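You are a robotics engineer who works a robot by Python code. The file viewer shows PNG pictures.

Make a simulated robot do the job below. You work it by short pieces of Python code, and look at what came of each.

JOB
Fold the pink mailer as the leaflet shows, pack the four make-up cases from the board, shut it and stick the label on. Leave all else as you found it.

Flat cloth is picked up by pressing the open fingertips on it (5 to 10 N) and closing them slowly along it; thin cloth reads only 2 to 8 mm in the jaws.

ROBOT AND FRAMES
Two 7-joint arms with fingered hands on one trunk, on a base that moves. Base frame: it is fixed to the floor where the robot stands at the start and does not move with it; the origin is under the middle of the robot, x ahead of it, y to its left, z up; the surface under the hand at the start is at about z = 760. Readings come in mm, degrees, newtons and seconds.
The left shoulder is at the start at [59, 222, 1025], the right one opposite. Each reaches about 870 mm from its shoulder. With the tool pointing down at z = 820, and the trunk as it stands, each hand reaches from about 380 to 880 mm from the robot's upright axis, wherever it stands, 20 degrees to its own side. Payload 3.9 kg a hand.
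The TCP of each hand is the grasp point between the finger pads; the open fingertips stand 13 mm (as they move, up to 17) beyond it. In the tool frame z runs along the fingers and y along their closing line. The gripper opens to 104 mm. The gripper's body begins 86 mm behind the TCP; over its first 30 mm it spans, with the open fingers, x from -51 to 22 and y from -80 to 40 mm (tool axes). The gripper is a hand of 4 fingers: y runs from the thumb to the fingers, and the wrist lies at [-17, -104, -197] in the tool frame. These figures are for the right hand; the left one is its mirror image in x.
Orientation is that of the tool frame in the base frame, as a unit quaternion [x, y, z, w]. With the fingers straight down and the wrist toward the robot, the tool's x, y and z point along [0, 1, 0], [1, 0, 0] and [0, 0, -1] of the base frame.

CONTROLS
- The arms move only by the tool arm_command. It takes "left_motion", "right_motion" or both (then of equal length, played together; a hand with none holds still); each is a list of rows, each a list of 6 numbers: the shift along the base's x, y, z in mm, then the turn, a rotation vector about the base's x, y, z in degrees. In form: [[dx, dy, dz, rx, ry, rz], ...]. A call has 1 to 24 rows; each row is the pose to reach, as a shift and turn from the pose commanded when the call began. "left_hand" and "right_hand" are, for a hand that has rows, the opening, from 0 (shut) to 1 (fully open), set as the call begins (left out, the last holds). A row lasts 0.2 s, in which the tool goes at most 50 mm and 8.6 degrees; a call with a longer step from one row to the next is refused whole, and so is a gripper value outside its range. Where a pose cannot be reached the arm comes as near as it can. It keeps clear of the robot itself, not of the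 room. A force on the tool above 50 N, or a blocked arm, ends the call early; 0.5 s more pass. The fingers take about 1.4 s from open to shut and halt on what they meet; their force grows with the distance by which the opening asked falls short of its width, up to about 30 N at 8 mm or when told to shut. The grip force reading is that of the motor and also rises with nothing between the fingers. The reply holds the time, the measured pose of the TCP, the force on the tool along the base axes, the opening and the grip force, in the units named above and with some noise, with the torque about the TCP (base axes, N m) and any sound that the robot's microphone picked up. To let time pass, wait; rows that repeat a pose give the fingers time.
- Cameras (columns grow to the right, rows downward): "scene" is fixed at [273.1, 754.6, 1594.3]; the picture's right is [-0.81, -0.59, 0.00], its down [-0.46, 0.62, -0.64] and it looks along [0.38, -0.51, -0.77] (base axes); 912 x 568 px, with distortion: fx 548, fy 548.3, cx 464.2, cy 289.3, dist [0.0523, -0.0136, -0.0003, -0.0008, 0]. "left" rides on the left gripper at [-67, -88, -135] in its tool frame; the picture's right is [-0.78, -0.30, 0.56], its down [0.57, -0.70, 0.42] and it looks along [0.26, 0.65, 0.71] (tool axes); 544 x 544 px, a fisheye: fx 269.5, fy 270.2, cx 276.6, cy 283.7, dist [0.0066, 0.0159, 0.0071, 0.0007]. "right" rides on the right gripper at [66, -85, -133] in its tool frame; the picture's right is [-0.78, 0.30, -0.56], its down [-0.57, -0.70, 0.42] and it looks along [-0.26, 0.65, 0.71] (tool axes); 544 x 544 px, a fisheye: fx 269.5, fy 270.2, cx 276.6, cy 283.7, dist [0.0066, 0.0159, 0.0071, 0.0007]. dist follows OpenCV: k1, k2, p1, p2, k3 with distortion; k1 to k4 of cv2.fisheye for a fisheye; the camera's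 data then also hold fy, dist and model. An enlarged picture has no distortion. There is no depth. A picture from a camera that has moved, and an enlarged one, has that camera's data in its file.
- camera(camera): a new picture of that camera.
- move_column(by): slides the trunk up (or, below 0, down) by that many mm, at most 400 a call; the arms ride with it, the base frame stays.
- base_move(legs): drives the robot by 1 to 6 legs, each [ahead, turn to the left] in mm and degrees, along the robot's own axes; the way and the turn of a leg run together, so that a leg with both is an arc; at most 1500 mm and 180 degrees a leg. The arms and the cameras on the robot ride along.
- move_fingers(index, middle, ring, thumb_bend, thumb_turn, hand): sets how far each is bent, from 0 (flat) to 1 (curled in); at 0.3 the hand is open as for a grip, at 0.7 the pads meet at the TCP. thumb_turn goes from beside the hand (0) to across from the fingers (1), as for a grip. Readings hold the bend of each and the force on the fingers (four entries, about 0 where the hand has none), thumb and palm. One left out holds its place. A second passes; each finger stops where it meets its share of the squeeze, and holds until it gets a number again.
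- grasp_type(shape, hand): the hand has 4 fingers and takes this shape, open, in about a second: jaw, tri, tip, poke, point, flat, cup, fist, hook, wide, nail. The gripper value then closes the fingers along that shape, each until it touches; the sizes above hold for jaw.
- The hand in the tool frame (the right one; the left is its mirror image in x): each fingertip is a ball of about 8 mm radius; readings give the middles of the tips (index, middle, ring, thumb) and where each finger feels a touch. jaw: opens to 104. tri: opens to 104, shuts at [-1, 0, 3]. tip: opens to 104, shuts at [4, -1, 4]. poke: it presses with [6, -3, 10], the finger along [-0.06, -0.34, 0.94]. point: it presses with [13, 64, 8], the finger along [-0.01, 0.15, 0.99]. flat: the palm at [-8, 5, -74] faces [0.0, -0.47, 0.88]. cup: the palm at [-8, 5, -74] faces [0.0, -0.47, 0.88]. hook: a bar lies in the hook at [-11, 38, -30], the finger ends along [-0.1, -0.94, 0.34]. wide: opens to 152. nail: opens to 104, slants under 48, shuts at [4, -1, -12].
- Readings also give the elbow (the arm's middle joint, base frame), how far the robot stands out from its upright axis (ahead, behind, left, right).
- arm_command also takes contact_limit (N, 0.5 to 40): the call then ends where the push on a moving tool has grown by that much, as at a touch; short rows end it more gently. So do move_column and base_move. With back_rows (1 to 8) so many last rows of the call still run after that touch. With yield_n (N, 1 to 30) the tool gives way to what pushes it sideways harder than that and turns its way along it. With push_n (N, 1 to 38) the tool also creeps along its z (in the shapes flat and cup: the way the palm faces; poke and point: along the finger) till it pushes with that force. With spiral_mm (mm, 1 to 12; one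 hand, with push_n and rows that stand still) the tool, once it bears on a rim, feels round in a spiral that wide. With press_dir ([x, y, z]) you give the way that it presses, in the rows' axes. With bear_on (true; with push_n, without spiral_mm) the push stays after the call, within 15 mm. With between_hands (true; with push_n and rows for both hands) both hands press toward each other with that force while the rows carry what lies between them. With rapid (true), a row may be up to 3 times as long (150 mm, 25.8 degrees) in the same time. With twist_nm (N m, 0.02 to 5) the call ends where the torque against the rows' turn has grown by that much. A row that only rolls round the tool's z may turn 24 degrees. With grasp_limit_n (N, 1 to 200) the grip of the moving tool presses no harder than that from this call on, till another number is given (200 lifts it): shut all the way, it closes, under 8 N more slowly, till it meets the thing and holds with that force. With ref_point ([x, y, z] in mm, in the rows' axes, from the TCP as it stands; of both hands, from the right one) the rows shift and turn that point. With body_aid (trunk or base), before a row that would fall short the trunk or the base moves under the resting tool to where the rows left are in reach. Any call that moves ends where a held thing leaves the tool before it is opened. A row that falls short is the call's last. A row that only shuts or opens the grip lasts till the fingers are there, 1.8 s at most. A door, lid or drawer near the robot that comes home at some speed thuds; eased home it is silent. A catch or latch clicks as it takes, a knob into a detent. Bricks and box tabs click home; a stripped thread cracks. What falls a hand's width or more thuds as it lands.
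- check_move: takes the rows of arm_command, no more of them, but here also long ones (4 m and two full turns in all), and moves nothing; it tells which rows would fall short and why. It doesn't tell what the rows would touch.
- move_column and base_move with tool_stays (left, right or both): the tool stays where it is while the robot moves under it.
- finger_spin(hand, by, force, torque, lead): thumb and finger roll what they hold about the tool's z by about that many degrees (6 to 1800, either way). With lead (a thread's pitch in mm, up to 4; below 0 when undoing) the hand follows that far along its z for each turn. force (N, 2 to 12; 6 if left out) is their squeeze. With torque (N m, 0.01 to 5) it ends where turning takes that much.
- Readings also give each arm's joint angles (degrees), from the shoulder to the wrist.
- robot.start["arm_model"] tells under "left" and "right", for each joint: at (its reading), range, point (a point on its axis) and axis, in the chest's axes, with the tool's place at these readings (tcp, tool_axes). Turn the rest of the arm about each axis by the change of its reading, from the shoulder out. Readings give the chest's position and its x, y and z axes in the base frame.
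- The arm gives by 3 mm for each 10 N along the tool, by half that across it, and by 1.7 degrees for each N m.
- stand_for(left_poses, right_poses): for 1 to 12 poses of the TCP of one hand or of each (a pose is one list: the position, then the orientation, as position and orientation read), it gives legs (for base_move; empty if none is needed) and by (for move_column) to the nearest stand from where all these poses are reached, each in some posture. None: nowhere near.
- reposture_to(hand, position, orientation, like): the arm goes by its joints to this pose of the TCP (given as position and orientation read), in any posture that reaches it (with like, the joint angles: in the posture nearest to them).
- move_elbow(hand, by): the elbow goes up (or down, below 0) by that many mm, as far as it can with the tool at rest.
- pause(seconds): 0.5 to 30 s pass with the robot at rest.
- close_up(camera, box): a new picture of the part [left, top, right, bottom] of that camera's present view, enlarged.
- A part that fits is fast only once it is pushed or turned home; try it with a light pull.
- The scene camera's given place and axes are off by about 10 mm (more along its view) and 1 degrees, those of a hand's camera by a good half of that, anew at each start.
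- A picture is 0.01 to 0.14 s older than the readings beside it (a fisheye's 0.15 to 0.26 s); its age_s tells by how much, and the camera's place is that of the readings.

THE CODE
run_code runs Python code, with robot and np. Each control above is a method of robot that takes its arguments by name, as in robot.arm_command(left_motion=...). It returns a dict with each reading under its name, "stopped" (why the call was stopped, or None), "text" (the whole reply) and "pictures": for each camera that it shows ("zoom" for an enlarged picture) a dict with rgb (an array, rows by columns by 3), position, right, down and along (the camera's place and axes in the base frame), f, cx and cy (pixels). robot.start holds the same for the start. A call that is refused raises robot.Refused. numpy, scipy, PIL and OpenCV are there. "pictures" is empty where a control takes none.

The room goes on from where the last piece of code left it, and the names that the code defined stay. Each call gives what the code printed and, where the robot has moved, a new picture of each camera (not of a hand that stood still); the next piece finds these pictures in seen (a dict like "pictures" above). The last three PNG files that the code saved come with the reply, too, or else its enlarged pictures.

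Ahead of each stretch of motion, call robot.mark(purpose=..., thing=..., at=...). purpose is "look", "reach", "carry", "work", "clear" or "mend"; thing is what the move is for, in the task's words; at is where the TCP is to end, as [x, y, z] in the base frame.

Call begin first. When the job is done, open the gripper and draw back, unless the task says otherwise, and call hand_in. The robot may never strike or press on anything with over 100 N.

Request:
begin()

```text
The code runs in /workdir/runs/start0.
time_s: 0.0
left_position: [378.0, 473.7, 982.8]
left_orientation: [0.707, 0.707, 0.001, -0.001]
left_contact_force: [1.0, 0.0, -0.4]
left_ft_torque: [-0.03, -0.02, -0.01]
left_gripper_width: 103.4
left_finger_force: 0.0
left_shape: jaw
left_bend: [0.3, 0.3, 0.3, 0.3, 0.98]
left_finger forces: [0.1, 0.1, 0.0, 0.0, 0.1, 0.0]
left_fingertips: [[-11.1, 59.6, 2.9], [11.1, 60.0, 4.3], [34.8, 59.4, -0.1], [-0.7, -60.3, 1.5]]
left_joint angles: [-31.2, 70.1, 64.6, 130.1, 88.7, -90.0, 16.2]
left_elbow: [-9.7, 499.5, 969.3]
right_position: [502.7, 53.4, 914.4]
right_orientation: [0.707, 0.708, 0.0, 0.0]
right_contact_force: [0.3, 0.0, 0.5]
right_ft_torque: [0.02, -0.01, 0.0]
right_gripper_width: 103.3
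right_finger_force: 0.0
right_shape: jaw
right_bend: [0.3, 0.3, 0.3, 0.3, 0.98]
right_finger forces: [0.0, 0.0, 0.0, 0.0, 0.0, 0.0]
right_fingertips: [[11.9, 59.3, 3.5], [-11.4, 60.7, 3.1], [-35.2, 59.3, -0.9], [-0.1, -60.7, 1.2]]
right_joint angles: [96.3, 43.9, -69.4, 102.8, -111.8, 87.5, -100.7]
right_elbow: [358.2, -306.4, 1112.4]
trunk travel left (down, up): [-475.0, 465.0]
robot x, y, heading: [0.3, -0.6, -0.1]
stands out: [580.0, 235.0, 559.0, 362.0]
chest position: [0.7, 0.2, 1024.1]
chest axes: [[1.0, 0.0, -0.0001], [0.0, 1.0, -0.0002], [0.0001, 0.0002, 1.0]]
at 0 s; pictures: scene, right, left
```

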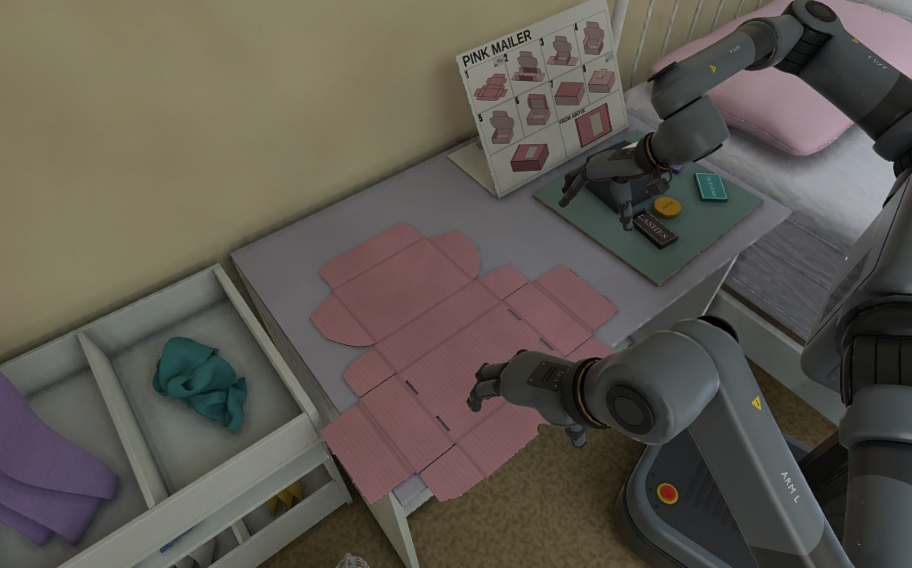

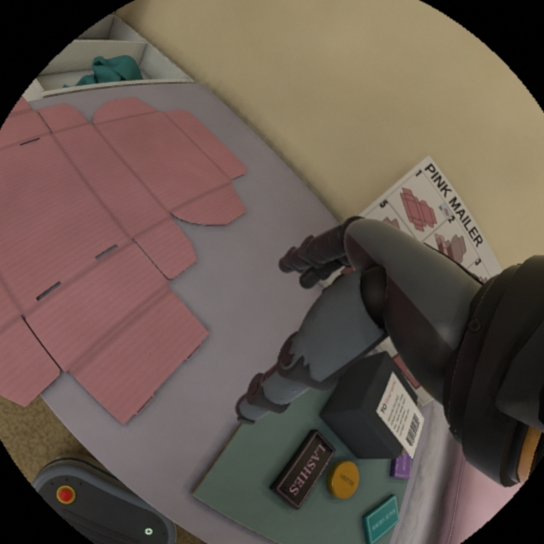

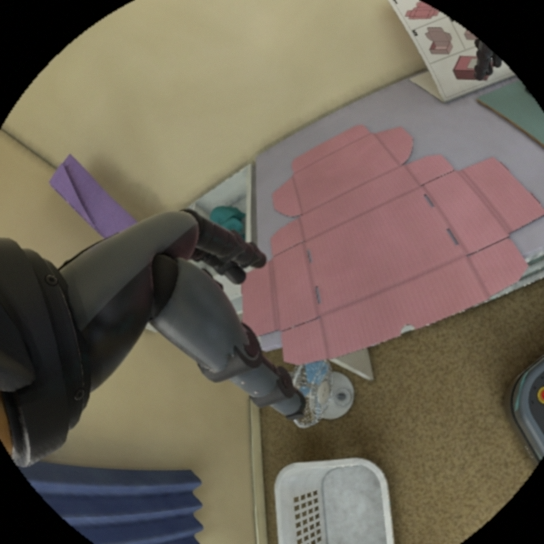

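```python
import numpy as np, cv2
from PIL import Image
print(robot.start.keys())
for k,v in robot.start['pictures'].items():
    print(k,{a:(b if a!='rgb' else b.shape) for a,b in v.items()})
print(robot.start['arm_model'])
r=robot.close_up(camera='scene',box=[445,0,645,200])
z=r['pictures']['zoom']; print({a:(b if a!='rgb' else b.shape) for a,b in z.items()})
Image.fromarray(z['rgb']).save('leaf.png')
```

```text
dict_keys(['stopped', 'text', 'time_s', 'left_position', 'left_orientation', 'left_contact_force', 'left_ft_torque', 'left_gripper_width', 'left_finger_force', 'left_shape', 'left_bend', 'left_finger forces', 'left_fingertips', 'left_joint angles', 'left_elbow', 'right_position', 'right_orientation', 'right_contact_force', 'right_ft_torque', 'right_gripper_width', 'right_finger_force', 'right_shape', 'right_bend', 'right_finger forces', 'right_fingertips', 'right_joint angles', 'right_elbow', 'trunk travel left (down, up)', 'robot x, y, heading', 'stands out', 'chest position', 'chest axes', 'pictures', 'arm_model'])
scene {'position': array([ 273.1,  754.6, 1594.3]), 'right': array([-0.8068, -0.5908,  0.    ]), 'down': array([-0.4552,  0.6217, -0.6374]), 'along': array([ 0.3766, -0.5143, -0.7705]), 'f': 548.0, 'cx': 464.2, 'cy': 289.3, 'fy': 548.3, 'dist': array([ 0.0523, -0.0136, -0.0003, -0.0008,  0.    ]), 'model': 'radial', 'age_s': 0.13, 'rgb': (568, 912, 3)}
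right {'position': array([ 416.7,  118.8, 1046.9]), 'right': array([ 0.2962, -0.7754,  0.5576]), 'down': array([-0.7015, -0.5728, -0.424 ]), 'along': array([ 0.6482, -0.2655, -0.7137]), 'f': 269.5, 'cx': 276.6, 'cy': 283.7, 'fy': 270.2, 'dist': array([0.0066, 0.0159, 0.0071, 0.0007]), 'model': 'fisheye', 'age_s': 0.257, 'rgb': (544, 544, 3)}
left {'position': array([ 290. ,  406.8, 1117.6]), 'right': array([-0.2962, -0.7761, -0.5567]), 'down': array([-0.7013,  0.5724, -0.4249]), 'along': array([ 0.6485,  0.2646, -0.7138]), 'f': 269.5, 'cx': 276.6, 'cy': 283.7, 'fy': 270.2, 'dist': array([0.0066, 0.0159, 0.0071, 0.0007]), 'model': 'fisheye', 'age_s': 0.247, 'rgb': (544, 544, 3)}
{'left': {'at': [-31.17, 70.07, 64.62, 130.1, 88.67, -89.97, 16.23], 'range': [[-66.0, 170.0], [-23.0, 147.0], [-147.0, 147.0], [2.0, 144.0], [-164.0, 164.0], [-115.0, 115.0], [-172.0, 172.0]], 'point': [[69.9, 153.4, 0.1], [59.2, 222.0, 2.9], [32.1, 301.3, -19.4], [-9.0, 498.5, -55.5], [81.7, 496.5, 12.0], [273.2, 490.8, 156.2], [306.3, 490.8, 112.2]], 'axis': [[0.0, -0.9553, -0.2957], [0.8557, 0.1531, -0.4944], [0.3123, -0.9144, 0.2575], [0.5961, -0.0224, -0.8026], [-0.7669, 0.2799, -0.5775], [-0.2237, -0.96, -0.1682], [-0.6018, 0.0003, 0.7986]], 'slides': [False, False, False, False, False, False, False], 'tcp': [377.6, 473.9, -40.4], 'tool_axes': [[0.0004, 1.0, 0.0], [1.0, -0.0004, 0.0], [0.0, 0.0, -1.0]]}, 'right': {'at': [96.32, 43.92, -69.43, 102.78, -111.82, 87.51, -100.72], 'range': [[-66.0, 170.0], [-23.0, 147.0], [-147.0, 147.0], [2.0, 144.0], [-164.0, 164.0], [-115.0, 115.0], [-172.0, 172.0]], 'point': [[69.9, -153.7, 0.1], [90.3, -216.5, 21.8], [167.3, -251.2, 41.5], [358.3, -305.1, 91.4], [405.6, -203.6, 107.3], [397.6, 35.4, 88.9], [430.7, 35.4, 44.9]], 'axis': [[0.0, -0.9554, 0.2954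], [0.1102, -0.2936, -0.9496], [0.8877, -0.4007, 0.2269], [-0.2603, -0.0301, 0.9651], [0.174, 0.9817, 0.0775], [-0.7849, 0.1858, -0.5911], [0.6017, 0.0007, -0.7987]], 'slides': [False, False, False, False, False, False, False], 'tcp': [502.0, 52.3, -107.7], 'tool_axes': [[-0.0006, 1.0, 0.0005], [1.0, 0.0006, -0.0001], [-0.0001, 0.0005, -1.0]]}}
{'position': array([ 273.1,  754.6, 1594.3]), 'right': array([-0.8068, -0.5908,  0.    ]), 'down': array([-0.4552,  0.6217, -0.6374]), 'along': array([ 0.3766, -0.5143, -0.7705]), 'f': 1593.8, 'cx': 222.4, 'cy': 829.5, 'age_s': 0.13, 'rgb': (572, 912, 3)}
at 0 s; pictures: leaf.png
```

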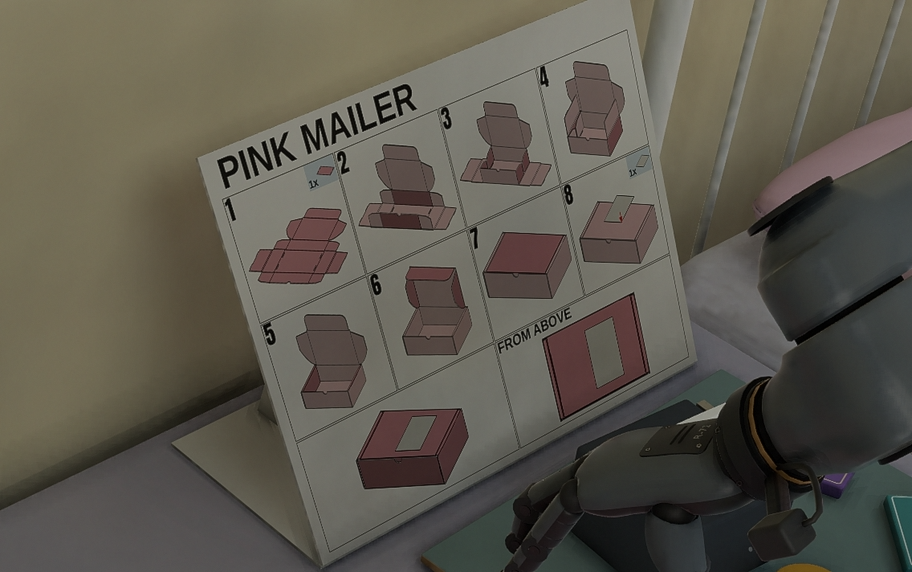

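```python
def zoom(cam,box):
    r=robot.close_up(camera=cam,box=box); return r['pictures']['zoom']
def br(a,g=1.6):
    return np.clip(a.astype(float)*g,0,255).astype(np.uint8)
z1=zoom('scene',[460,35,560,105]); Image.fromarray(br(z1['rgb'])).save('a.png')
z2=zoom('scene',[535,10,635,100]); Image.fromarray(br(z2['rgb'])).save('b.png')
z3=zoom('scene',[475,80,625,180]); Image.fromarray(br(z3['rgb'])).save('c.png')
```

```text
at 0 s; pictures: a.png, b.png, c.png
```

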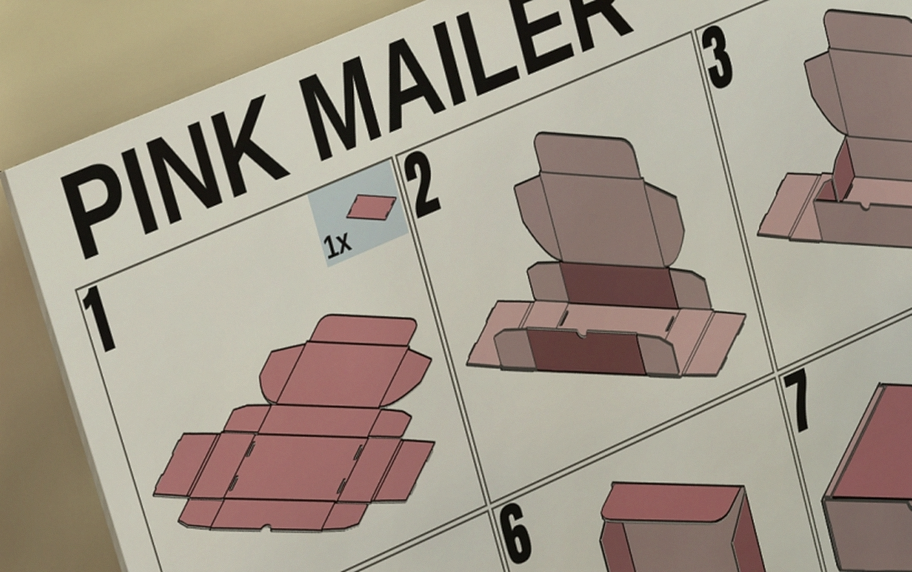

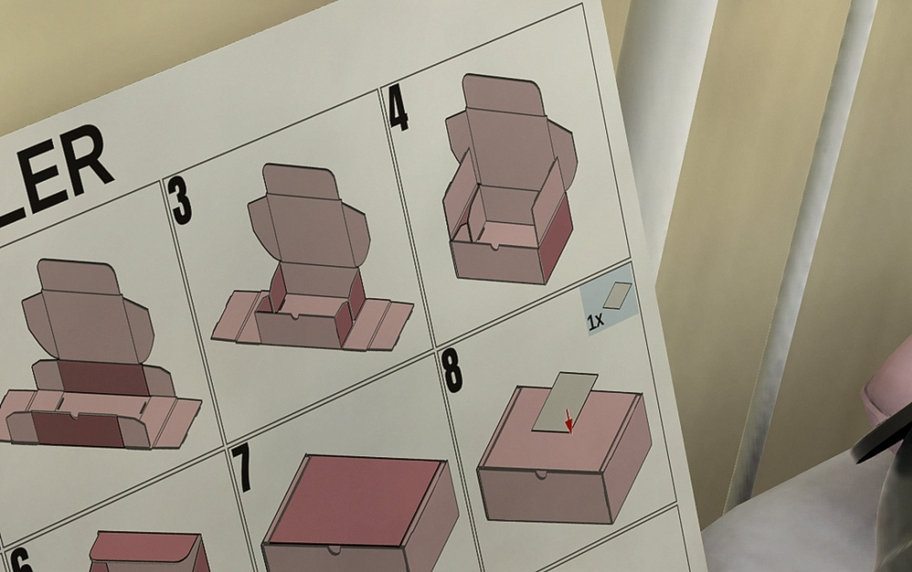

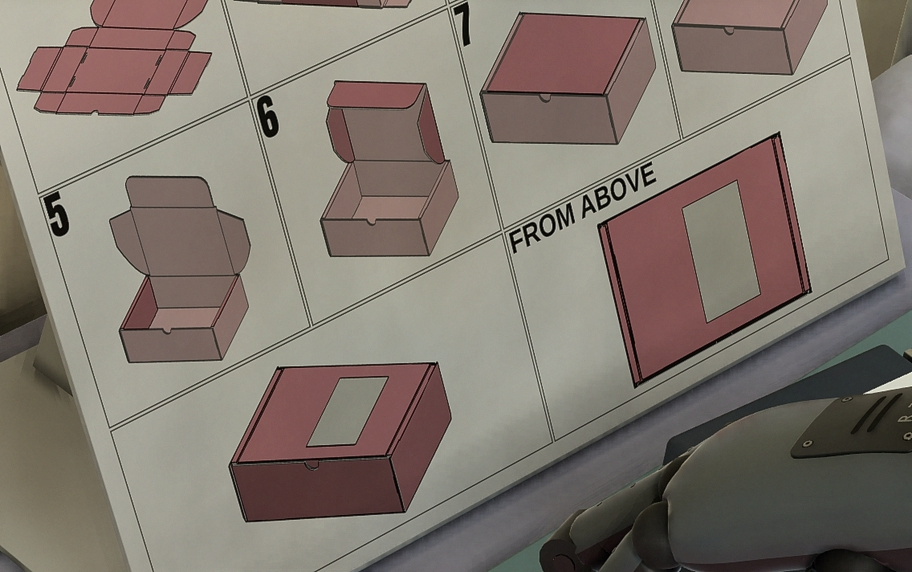

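```python
def proj(c,P):
    P=np.atleast_2d(np.asarray(P,float))-c['position']
    R=np.array([c['right'],c['down'],c['along']]); q=P@R.T
    fx=c['f']; fy=c.get('fy',fx); m=c.get('model')
    if m=='fisheye':
        r=np.hypot(q[:,0],q[:,1]); th=np.arctan2(r,q[:,2]); k=c['dist']
        td=th*(1+k[0]*th**2+k[1]*th**4+k[2]*th**6+k[3]*th**8)
        s=td/np.maximum(r,1e-9); x=q[:,0]*s; y=q[:,1]*s
    else:
        x=q[:,0]/q[:,2]; y=q[:,1]/q[:,2]
        if m=='radial':
            k1,k2,p1,p2,k3=c['dist']; r2=x*x+y*y; g=1+k1*r2+k2*r2**2+k3*r2**3
            x,y=x*g+2*p1*x*y+p2*(r2+2*x*x), y*g+p1*(r2+2*y*y)+2*p2*x*y
    return np.stack([fx*x+c['cx'],fy*y+c['cy']],1)
def ray(c,uv):
    u,v=uv; fx=c['f']; fy=c.get('fy',fx); m=c.get('model')
    x=(u-c['cx'])/fx; y=(v-c['cy'])/fy
    if m=='fisheye':
        td=np.hypot(x,y); th=td; k=c['dist']
        for _ in range(30): th=td/(1+k[0]*th**2+k[1]*th**4+k[2]*th**6+k[3]*th**8)
        d=np.array([x/max(td,1e-9)*np.sin(th),y/max(td,1e-9)*np.sin(th),np.cos(th)])
    elif m=='radial':
        K=np.array([[fx,0,c['cx']],[0,fy,c['cy']],[0,0,1]])
        p=cv2.undistortPoints(np.array([[[u,v]]],float),K,np.array(c['dist']))[0,0]; d=np.array([p[0],p[1],1])
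    else: d=np.array([x,y,1])
    R=np.array([c['right'],c['down'],c['along']]); d=d@R
    return d/np.linalg.norm(d)
def onz(c,uv,z):
    d=ray(c,uv); return c['position']+d*(z-c['position'][2])/d[2]
def tri(obs):
    A=np.zeros((3,3)); b=np.zeros(3)
    for c,uv in obs:
        d=ray(c,uv); M=np.eye(3)-np.outer(d,d); A+=M; b+=M@c['position']
    p=np.linalg.solve(A,b)
    return p,[float(np.linalg.norm(np.cross(p-c['position'],ray(c,uv)))) for c,uv in obs]
def ortho(c,x0,x1,y0,y1,z,s=1.0,grid=50,g=1.5):
    # picture: up=+x, left=+y
    H=int((x1-x0)*s); W=int((y1-y0)*s)
    X,Y=np.meshgrid(x1-np.arange(H)/s,y1-np.arange(W)/s,indexing='ij')
    uv=proj(c,np.stack([X.ravel(),Y.ravel(),np.full(X.size,z)],1)).astype(np.float32)
    im=cv2.remap(c['rgb'],uv[:,0].reshape(H,W),uv[:,1].reshape(H,W),cv2.INTER_CUBIC)
    im=br(im,g).copy()
    if grid:
        for x in range(int(np.ceil(x0/grid))*grid,int(x1)+1,grid):
            r=int((x1-x)*s); cv2.line(im,(0,r),(8,r),(255,255,0),1); cv2.putText(im,str(x),(10,r+4),0,0.4,(255,255,0),1)
            for y in range(int(np.ceil(y0/grid))*grid,int(y1)+1,grid):
                cv2.circle(im,(int((y1-y)*s),r),1,(0,255,255),-1)
        for y in range(int(np.ceil(y0/grid))*grid,int(y1)+1,grid):
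            cc=int((y1-y)*s); cv2.line(im,(cc,0),(cc,8),(255,255,0),1); cv2.putText(im,str(y),(cc-12,20),0,0.4,(255,255,0),1)
    return im
def save(a,n): Image.fromarray(a).save(n)
S0=robot.start['pictures']
zb=zoom('scene',[290,200,650,520])
save(ortho(zb,300,1000,0,750,762,1.3),'a.png')
save(ortho(S0['left'],300,1000,0,750,762,1.3,g=1.1),'b.png')
save(ortho(S0['right'],300,1000,-400,600,762,1.1,g=1.3),'c.png')
```

```text
at 0 s; pictures: a.png, b.png, c.png
```

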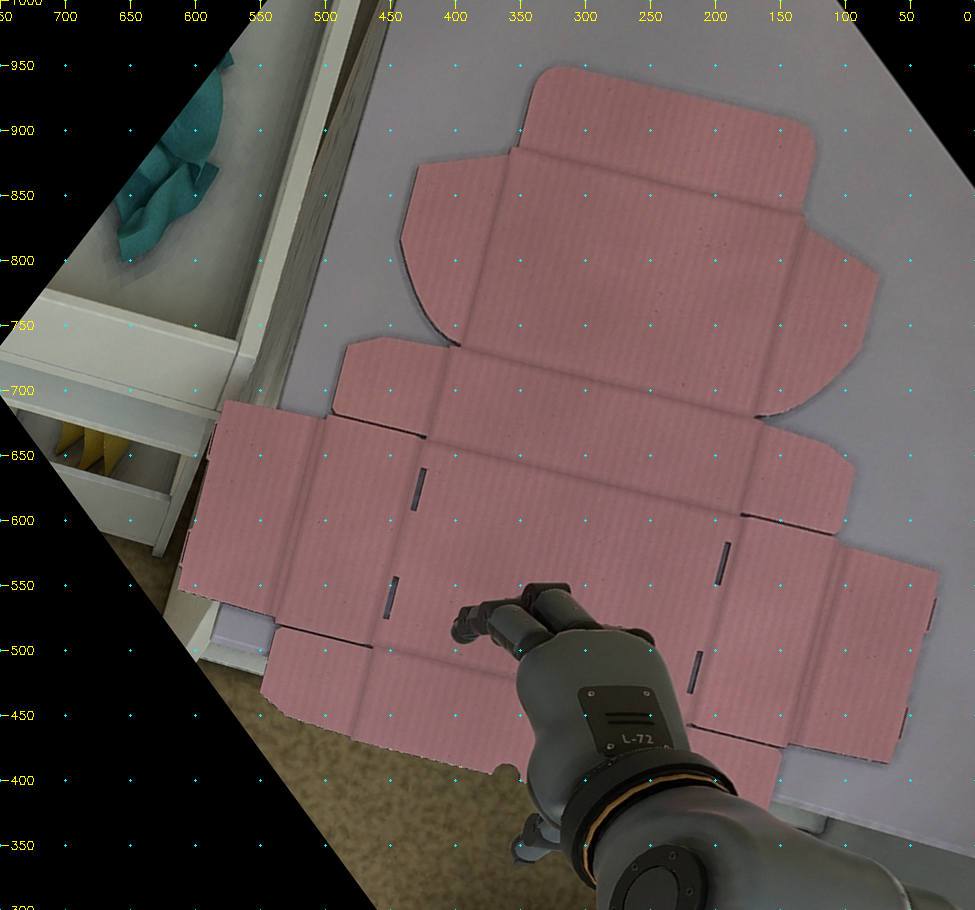

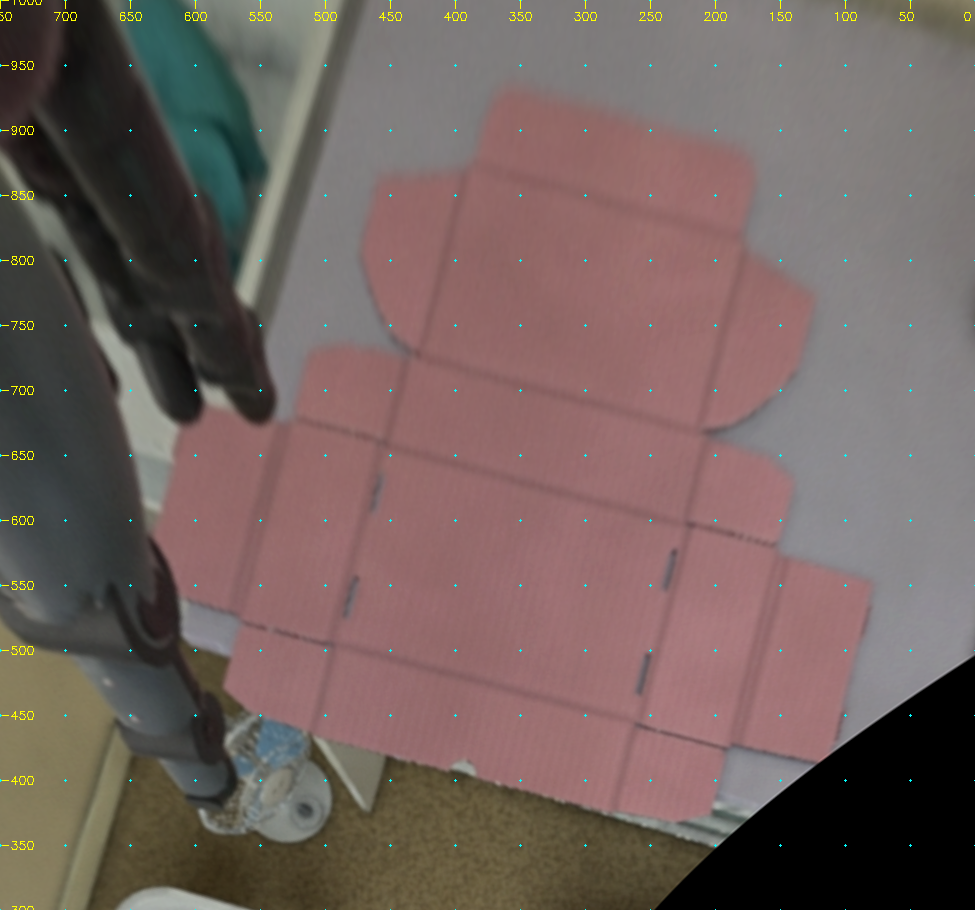

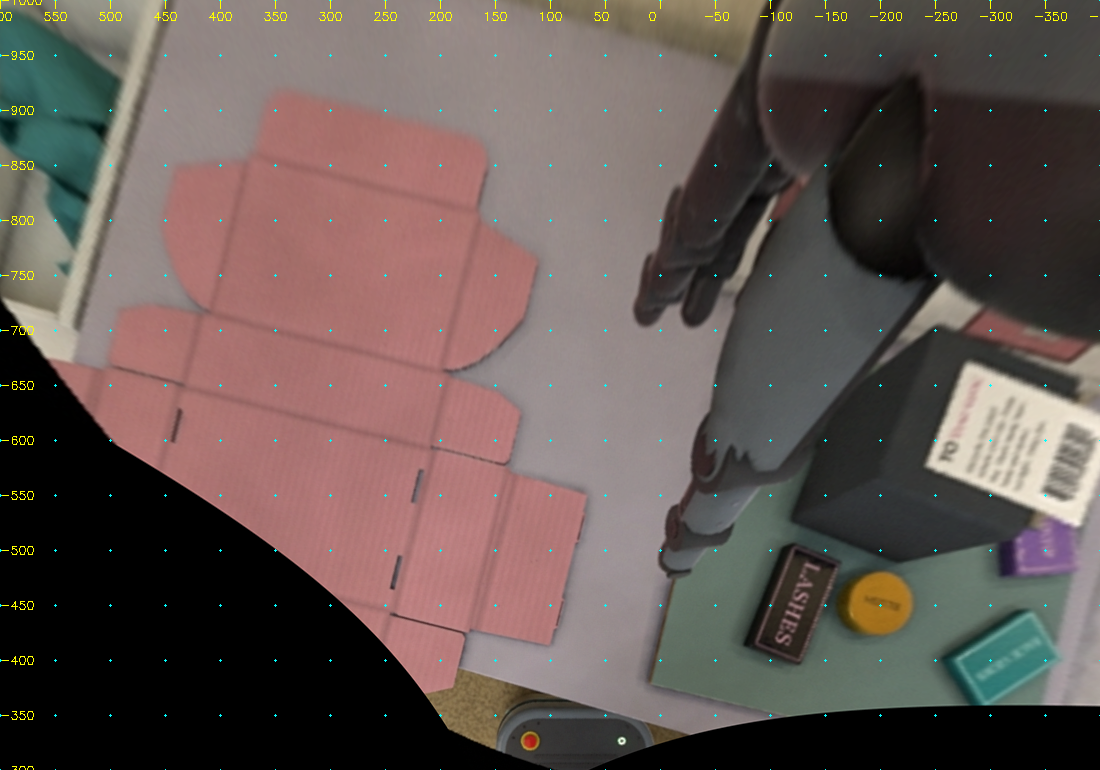

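```python
zs1=zoom('scene',[520,110,780,290]); save(br(zs1['rgb']),'a.png')
zr1=zoom('right',[250,330,470,544]); save(br(zr1['rgb'],1.3),'b.png')
zs2=zoom('scene',[310,330,530,520]); save(br(zs2['rgb']),'c.png')
for z in (zs1,zr1,zs2): print({a:(b if a!='rgb' else b.shape) for a,b in z.items()})
```

```text
{'position': array([ 273.1,  754.6, 1594.3]), 'right': array([-0.8068, -0.5908,  0.    ]), 'down': array([-0.4552,  0.6217, -0.6374]), 'along': array([ 0.3766, -0.5143, -0.7705]), 'f': 1751.5, 'cx': -130.5, 'cy': 569.2, 'age_s': 0.13, 'rgb': (572, 912, 3)}
{'position': array([ 416.7,  118.8, 1046.9]), 'right': array([ 0.2962, -0.7754,  0.5576]), 'down': array([-0.7015, -0.5728, -0.424 ]), 'along': array([ 0.6482, -0.2655, -0.7137]), 'f': 238.0, 'cx': 33.4, 'cy': 33.4, 'age_s': 0.257, 'rgb': (544, 544, 3)}
{'position': array([ 273.1,  754.6, 1594.3]), 'right': array([-0.8068, -0.5908,  0.    ]), 'down': array([-0.4552,  0.6217, -0.6374]), 'along': array([ 0.3766, -0.5143, -0.7705]), 'f': 1665.4, 'cx': 589.1, 'cy': -123.3, 'age_s': 0.13, 'rgb': (572, 912, 3)}
at 0 s; pictures: a.png, b.png, c.png
```

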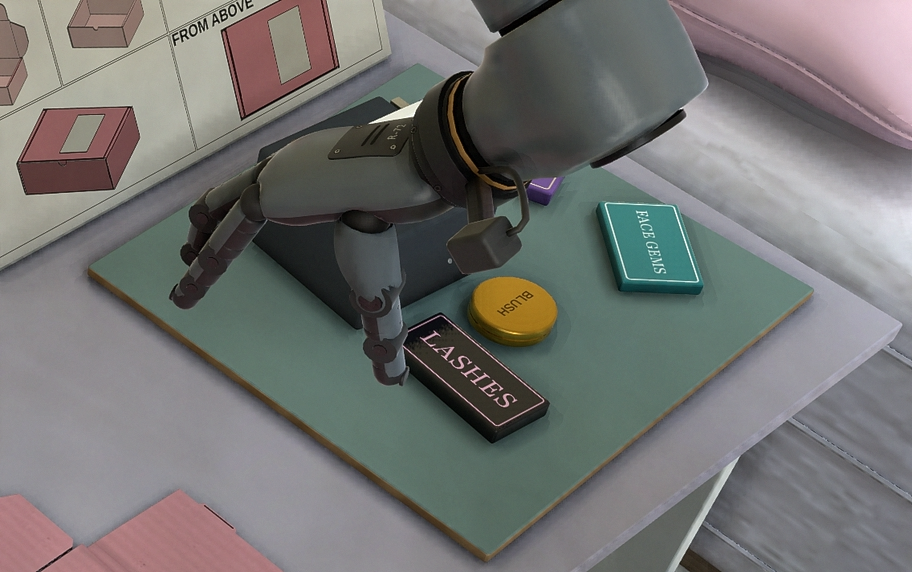

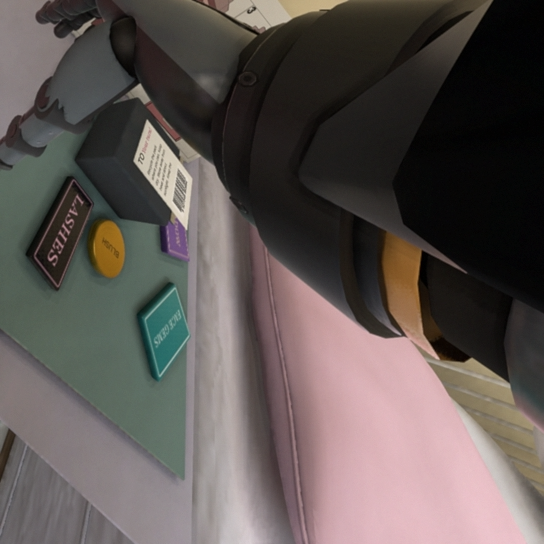

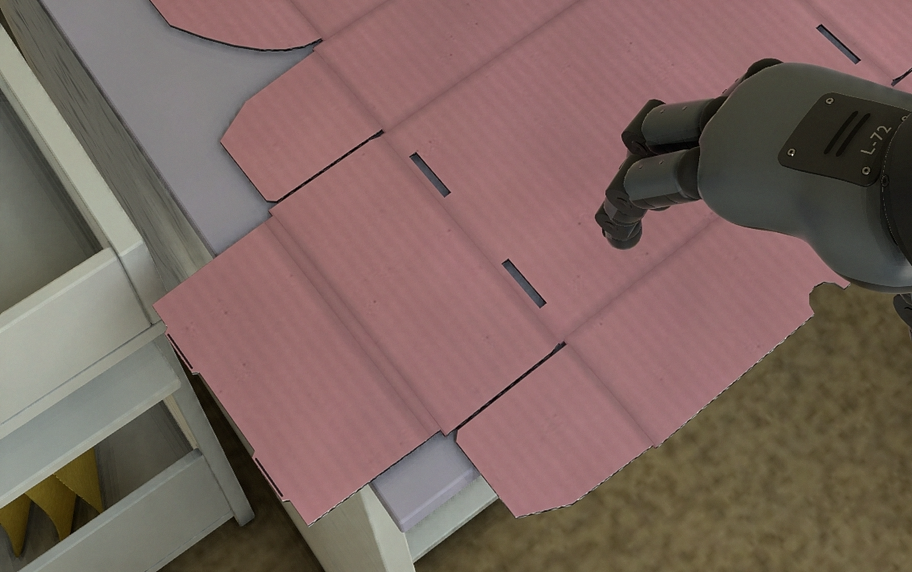

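```python
zs3=zoom('scene',[305,215,455,350]); save(br(zs3['rgb']),'a.png')
zs4=zoom('scene',[470,250,630,350]); save(br(zs4['rgb']),'b.png')
zr2=zoom('right',[90,90,270,300]); save(br(zr2['rgb'],1.3),'c.png')
print({a:(b if a!='rgb' else b.shape) for a,b in zr2.items()})
```

```text
{'position': array([ 416.7,  118.8, 1046.9]), 'right': array([ 0.2962, -0.7754,  0.5576]), 'down': array([-0.7015, -0.5728, -0.424 ]), 'along': array([ 0.6482, -0.2655, -0.7137]), 'f': 484.8, 'cx': 523.8, 'cy': 509.1, 'age_s': 0.257, 'rgb': (544, 544, 3)}
at 0 s; pictures: a.png, b.png, c.png
```

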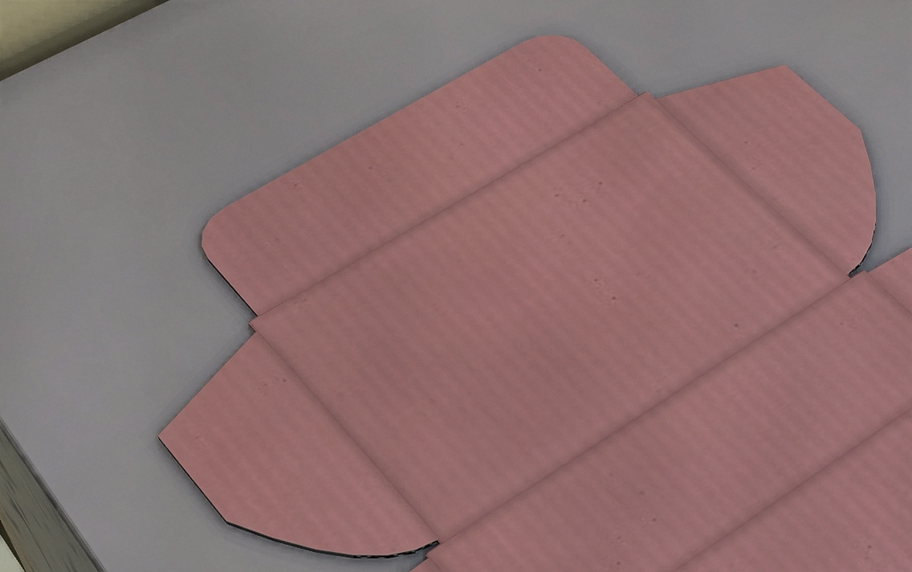

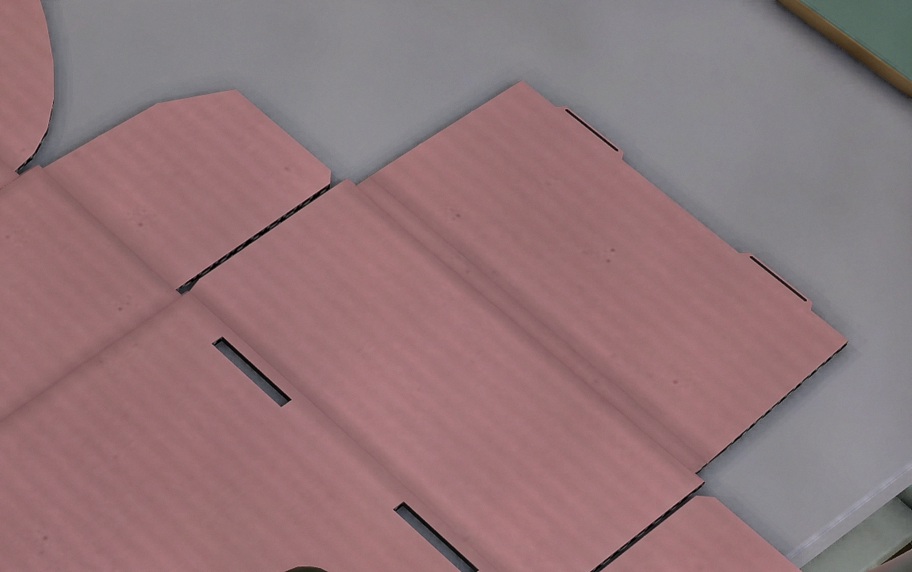

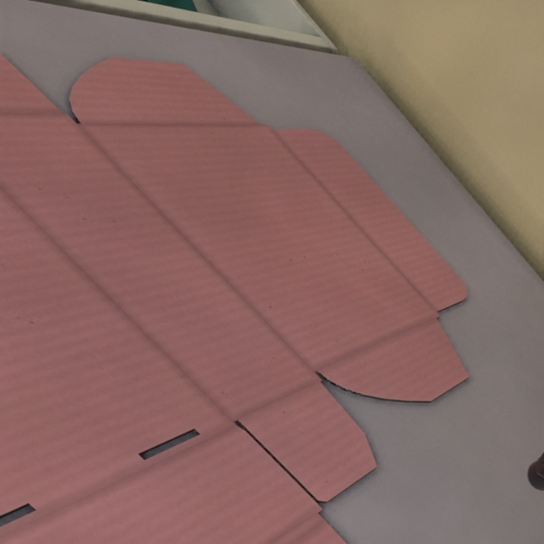

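```python
def up(a,k=1.6): return cv2.resize(a,None,fx=k,fy=k,interpolation=cv2.INTER_CUBIC)
zr3=zoom('right',[10,230,220,430]); save(up(br(zr3['rgb'],1.3)),'a.png')
zl1=zoom('left',[390,120,544,300]); save(up(br(zl1['rgb'],1.1)),'b.png')
zl2=zoom('left',[235,120,435,370]); save(up(br(zl2['rgb'],1.1)),'c.png')
for z in (zr3,zl1,zl2): print({a:(b if a!='rgb' else b.shape) for a,b in z.items() if a in('f','cx','cy','rgb')})
```

```text
{'f': 379.2, 'cx': 625.3, 'cy': 156.5, 'rgb': (544, 544, 3)}
{'f': 427.6, 'cx': -191.4, 'cy': 477.4, 'rgb': (544, 544, 3)}
{'f': 468.3, 'cx': 134.2, 'cy': 368.7, 'rgb': (544, 544, 3)}
at 0 s; pictures: a.png, b.png, c.png
```

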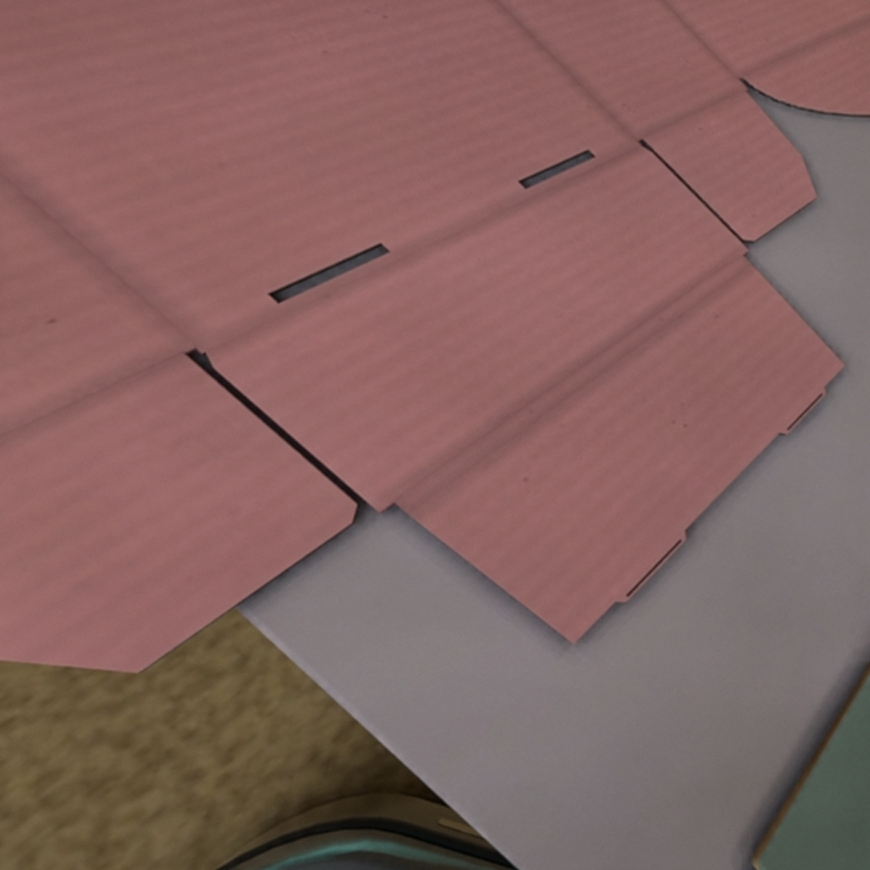

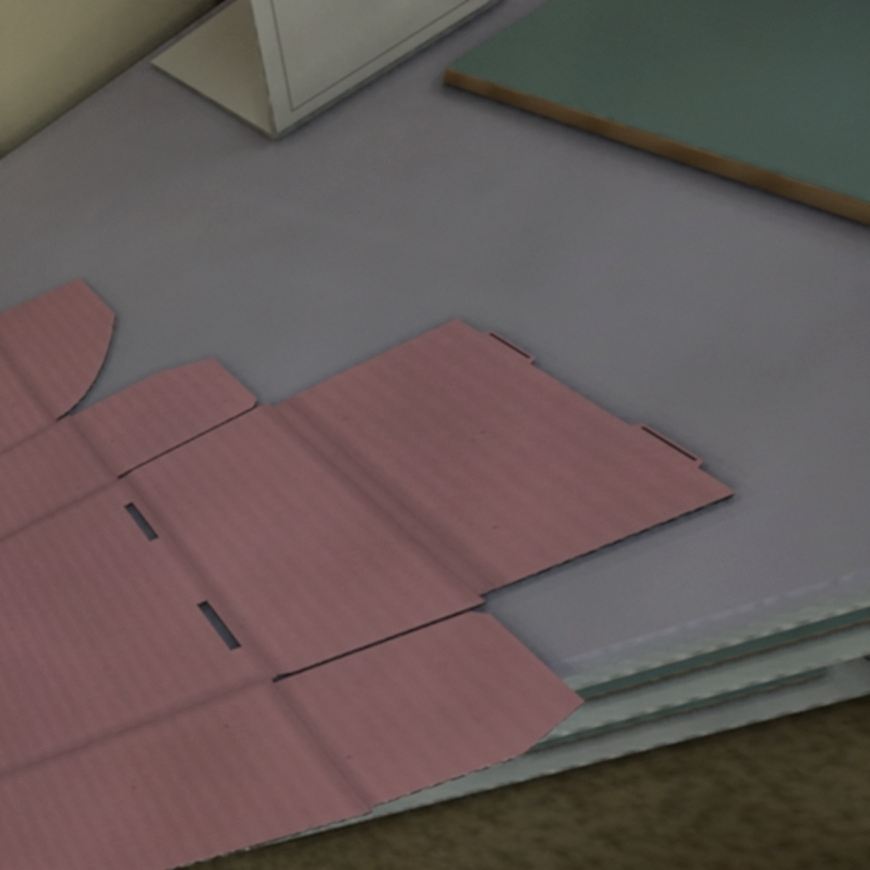

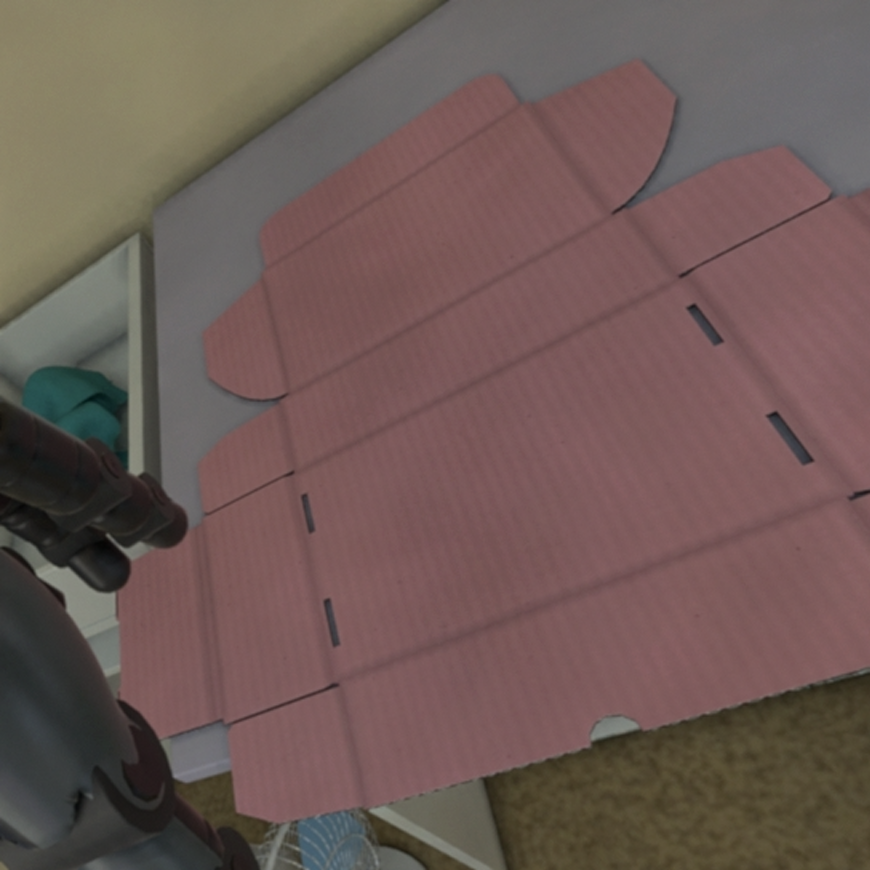

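```python
from scipy.optimize import least_squares
from scipy.spatial.transform import Rotation as Rot
def d16(p): return ((p[0]+.5)/1.6-.5,(p[1]+.5)/1.6-.5)
OB=[]
def add(cam,z,d,f=None):
    for k,p in d.items(): OB.append((cam,z,k,f(p) if f else p))
add('right',zr3,dict(sRF=(329,273),sRB=(557,169),rRF=(191,351),rRB=(643,143),rDR=(744,81),iRF=(574,642),iRB=(844,366),oRF=(380,512),eRB=(816,196),eRF=(140,672)),d16)
add('left',zl1,dict(sRB=(141,521),sRF=(219,625),rRF=(275,680),rRB=(120,476),rDR=(59,417),iRF=(734,493),iRB=(457,319),oRF=(484,602),eRB=(214,358),eRF=(583,702),dR1=(81,279),dR2=(115,318),bFL=(445,71)),d16)
add('left',zl2,dict(sLB=(308,513),sLF=(332,622),rLF=(336,685),rLB=(293,472),rDL=(286,395),dL1=(204,333),dL2=(207,374),eLF=(237,812),tFL=(154,210)),d16)
add('right',zr2,dict(rDL=(79,123),dR1=(468,377),dR2=(431,401),dL1=(183,65),dL2=(110,59),tFL=(351,57)))
add('scene',zs2,dict(sLB=(430,174),sLF=(524,283),sRF=(838,43),rLB=(383,131),rLF=(564,343),rRF=(894,81),eLF=(517,516)))
add('scene',zs3,dict(dL1=(160,436),dL2=(226,521),rDL=(438,542),dR1=(784,66),dR2=(861,130),rDR=(850,274)))
add('scene',zs4,dict(sRB=(252,372),rRB=(179,291),iRB=(522,81),iRF=(848,343),oRF=(705,483),eRB=(235,90)))
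add('scene',zs1,dict(bFL=(88,268)))
add('scene',S0['scene'],dict(tFL=(230,252)))
def adj(c,p):
    # p: shift (camera axes) and rotation (camera axes, deg)
    R=np.array([c['right'],c['down'],c['along']]); U,_,Vt=np.linalg.svd(R); R=U@Vt
    R2=Rot.from_rotvec(np.radians(p[3:6])).as_matrix().T@R
    d=dict(c); d['position']=c['position']+p[:3]@R; d['right'],d['down'],d['along']=R2; return d
names=sorted({o[2] for o in OB}); cams=['scene','left','right']
P0=np.array([tri([(o[1],o[3]) for o in OB if o[2]==n])[0] for n in names])
st=robot.start
def tips(r,h):
    R=Rot.from_quat(r[h+'_orientation']).as_matrix(); return np.array(r[h+'_position'])+np.array(r[h+'_fingertips'])@R.T
print(proj(zs1,tips(st,'right')),proj(zs2,tips(st,'left')))
sig={'scene':np.array([7,7,12,.7,.7,.7]),'left':np.array([4,4,6,.4,.4,.4]),'right':np.array([4,4,6,.4,.4,.4])}
def res(x):
    cp={c:x[6*i:6*i+6] for i,c in enumerate(cams)}; P=x[18:].reshape(-1,3); r=[]
    for cam,z,k,uv in OB: r+=list((proj(adj(z,cp[cam]),P[names.index(k)])[0]-uv)/1.0)
    for c in cams: r+=list(cp[c]/sig[c])
    return np.array(r)
s=least_squares(res,np.r_[np.zeros(18),P0.ravel()],loss='soft_l1',f_scale=2)
print(s.x[:18].reshape(3,6).round(2), np.abs(s.fun[:-18]).mean())
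for n,p in zip(names,s.x[18:].reshape(-1,3)): print(n,p.round(1))
CP={c:s.x[6*i:6*i+6] for i,c in enumerate(cams)}
print(proj(adj(zs1,CP['scene']),tips(st,'right')),proj(adj(zs2,CP['scene']),tips(st,'left')))
```

```text
[[177.60516652 349.09634461]
 [195.88852351 324.87540568]
 [219.37697137 297.98027331]
 [382.72354228 423.77940204]] [[685.76297822 205.20949149]
 [654.08153805 245.88620155]
 [621.52368582 285.44960075]
 [931.62607919 389.91699891]]
[[-8.82  4.33  2.76 -1.3  -0.52  0.31]
 [ 4.28  0.88 -2.25 -0.05 -0.01 -0.29]
 [ 1.45 -2.26 -3.8  -0.04 -0.01  0.3 ]] 0.36437670837079705
bFL [713.7 -75.5 750.7]
dL1 [871.6 456.9 751.3]
dL2 [815.6 471.7 751.2]
dR1 [785.2 110.2 748.2]
dR2 [727.9 124.3 748.8]
eLF [469.1 577.3 753.6]
eRB [637.8 127.7 749.8]
eRF [373.5 194.2 750.7]
iRB [558.4  64.1 748.6]
iRF [413.6 101.4 749.6]
oRF [425.5 178.8 750. ]
rDL [734.5 426.  751.1]
rDR [678.9 201.1 749. ]
rLB [663.5 452.1 752.3]
rLF [503.5 492.8 753.4]
rRB [604.8 212.2 748.6]
rRF [443.7 252.7 752.9]
sLB [624.1 457.4 752.3]
sLF [541.5 478.  752. ]
sRB [565.9 227.5 750.9]
sRF [483.  248.2 752. ]
tFL [1121.2  437.4  750.1]
[[210.21113857 297.98816916]
 [228.44431699 273.46979044]
 [252.01210298 246.15620286]
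 [418.13069061 371.75679907]] [[723.90256785 156.45916256]
 [692.68388443 196.94766785]
 [660.82480416 236.19618651]
 [972.35679038 338.68531517]]
at 0 s; pictures: none, as the robot has not moved
```

```python
def mark_pts(z,P,k=1,g=1.8,col=(0,255,0),rad=8):
    im=br(z['rgb'],g).copy()
    if k!=1: im=up(im,k)
    for p in np.atleast_2d(P):
        uv=(proj(z,p)[0]+.5)*k-.5
        d=np.linalg.norm(p-z['position']); dd=(p-z['position'])@z['along']
        rr=rad*z['f']/(dd if z.get('model')!='fisheye' else d)*k
        if np.all(np.abs(uv)<5000): cv2.circle(im,tuple(np.round(uv).astype(int)),int(max(rr,1)),col,1,cv2.LINE_AA)
    return im
zt1=zoom('scene',[550,160,650,240]); zt2=zoom('scene',[455,350,600,455])
save(mark_pts(adj(zt1,CP['scene']),tips(st,'right'),g=2.2),'a.png')
save(mark_pts(adj(zt2,CP['scene']),tips(st,'left'),g=2.2),'b.png')
zt3=zoom('right',[215,230,385,440]); zt4=zoom('left',[170,225,340,435])
save(np.hstack([mark_pts(adj(zt3,CP['right']),tips(st,'right')),mark_pts(adj(zt4,CP['left']),tips(st,'left'),g=1.4)]),'c.png')
```

```text
at 0 s; pictures: a.png, b.png, c.png
```

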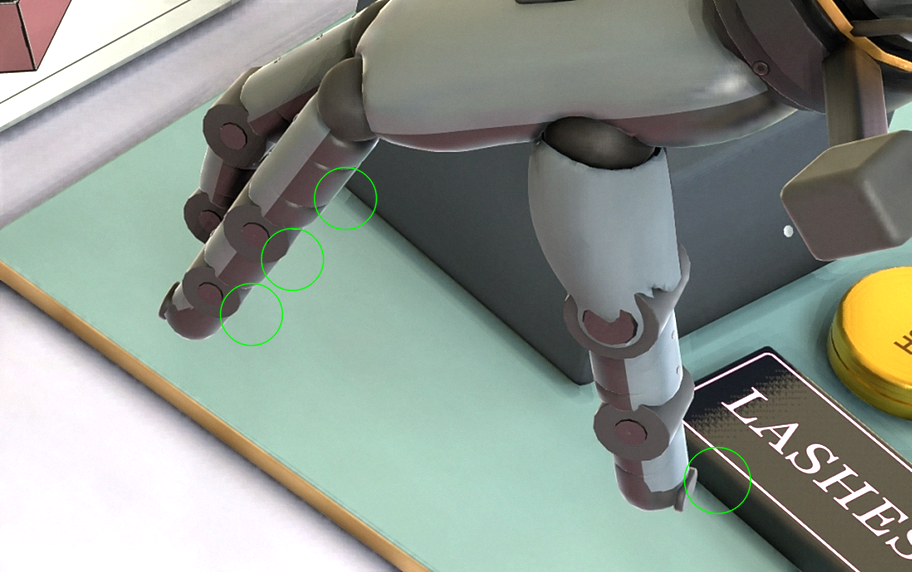

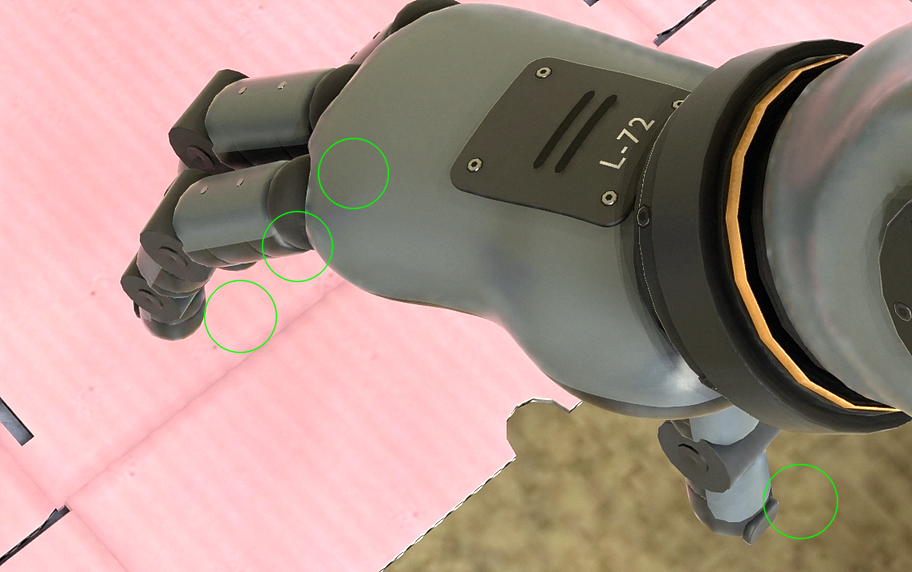

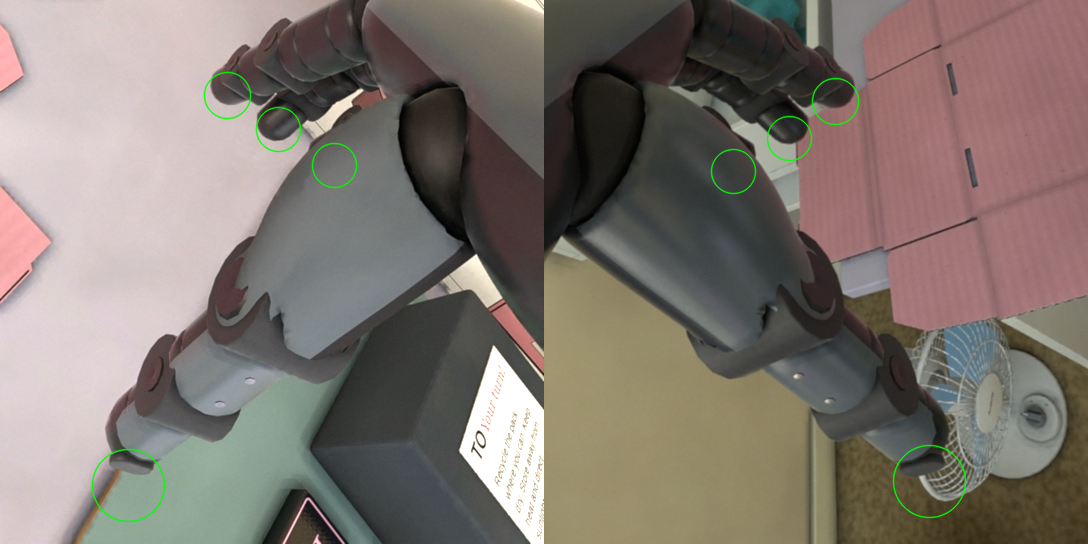

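```python
tr=tips(st,'right'); tl=tips(st,'left')
TOB=[('scene',zt1,tr[0],(193,311),1.5),('scene',zt1,tr[3],(648,480),2),('scene',zt2,tl[2],(172,309),1.5),('scene',zt2,tl[3],(724,500),2),
('right',zt3,tr[0],(231,85),2),('right',zt3,tr[1],(277,122),2),('left',zt4,tl[0],(291,88),2),('left',zt4,tl[1],(245,125),2),('right',zt3,tr[3],(140,443),4),('left',zt4,tl[3],(373,443),4)]
flat=['sLB','sLF','sRB','sRF','rLB','rRB','rDL','rDR']
def res(x):
    cp={c:x[6*i:6*i+6] for i,c in enumerate(cams)}; P=x[19:].reshape(-1,3); r=[]
    for cam,z,k,uv in OB: r+=list((proj(adj(z,cp[cam]),P[names.index(k)])[0]-uv)/1.0)
    for c in cams: r+=list(cp[c]/sig[c])
    zz=np.array([P[names.index(k)][2] for k in flat]); r+=list((zz-zz.mean())/0.7)
    for cam,z,p,uv,sg in TOB:
        a=adj(z,cp[cam]); p=p+[0,0,x[18]]; r+=list((proj(a,p)[0]-uv)*np.linalg.norm(p-a['position'])/z['f']/sg)
    return np.array(r)
s=least_squares(res,np.r_[np.zeros(19),P0.ravel()],loss='soft_l1',f_scale=2)
print(s.x[:18].reshape(3,6).round(2), s.x[18], s.fun[-20:].round(1))
PT=dict(zip(names,s.x[19:].reshape(-1,3)))
for n,p in PT.items(): print(n,p.round(1))
CP={c:s.x[6*i:6*i+6] for i,c in enumerate(cams)}
```

```text
[[ 3.370e+00  9.000e+00  5.860e+00 -1.030e+00 -3.200e-01  1.400e-01]
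 [ 4.430e+00  5.160e+00 -1.554e+01  2.000e-02  2.200e-01 -5.300e-01]
 [ 2.300e-01  9.200e-01 -2.125e+01 -6.000e-02  4.000e-02  6.000e-02]] 1.1440255001826614 [-0.1  0.3  1.2 -0.2  0.   0.3  1.1 -0.2 -0.2  0.4  0.1 -0.4 -0.4  0.4
  0.1  0.2  0.2 -0.9  0.1 -0.6]
bFL [692.5 -67.7 769.3]
dL1 [846.2 452.9 767.2]
dL2 [791.5 467.3 767. ]
dR1 [762.2 113.9 765.8]
dR2 [706.3 127.6 766.3]
eLF [453.3 570.3 768.2]
eRB [618.4 130.8 767.2]
eRF [360.  195.4 767.2]
iRB [540.7  68.6 766.4]
iRF [399.4 104.5 766.5]
oRF [411.  180.3 766.6]
rDL [712.5 422.7 767. ]
rDR [658.1 203.  766.6]
rLB [643.6 447.8 767.1]
rLF [487.  487.6 768.4]
rRB [585.7 213.8 766.3]
rRF [428.6 252.8 769.2]
sLB [605.1 453.  767.1]
sLF [524.2 473.2 767. ]
sRB [548.2 228.1 767.3]
sRF [467.2 248.4 767.6]
tFL [1089.4  434.   766.3]
at 0 s; pictures: none, as the robot has not moved
```

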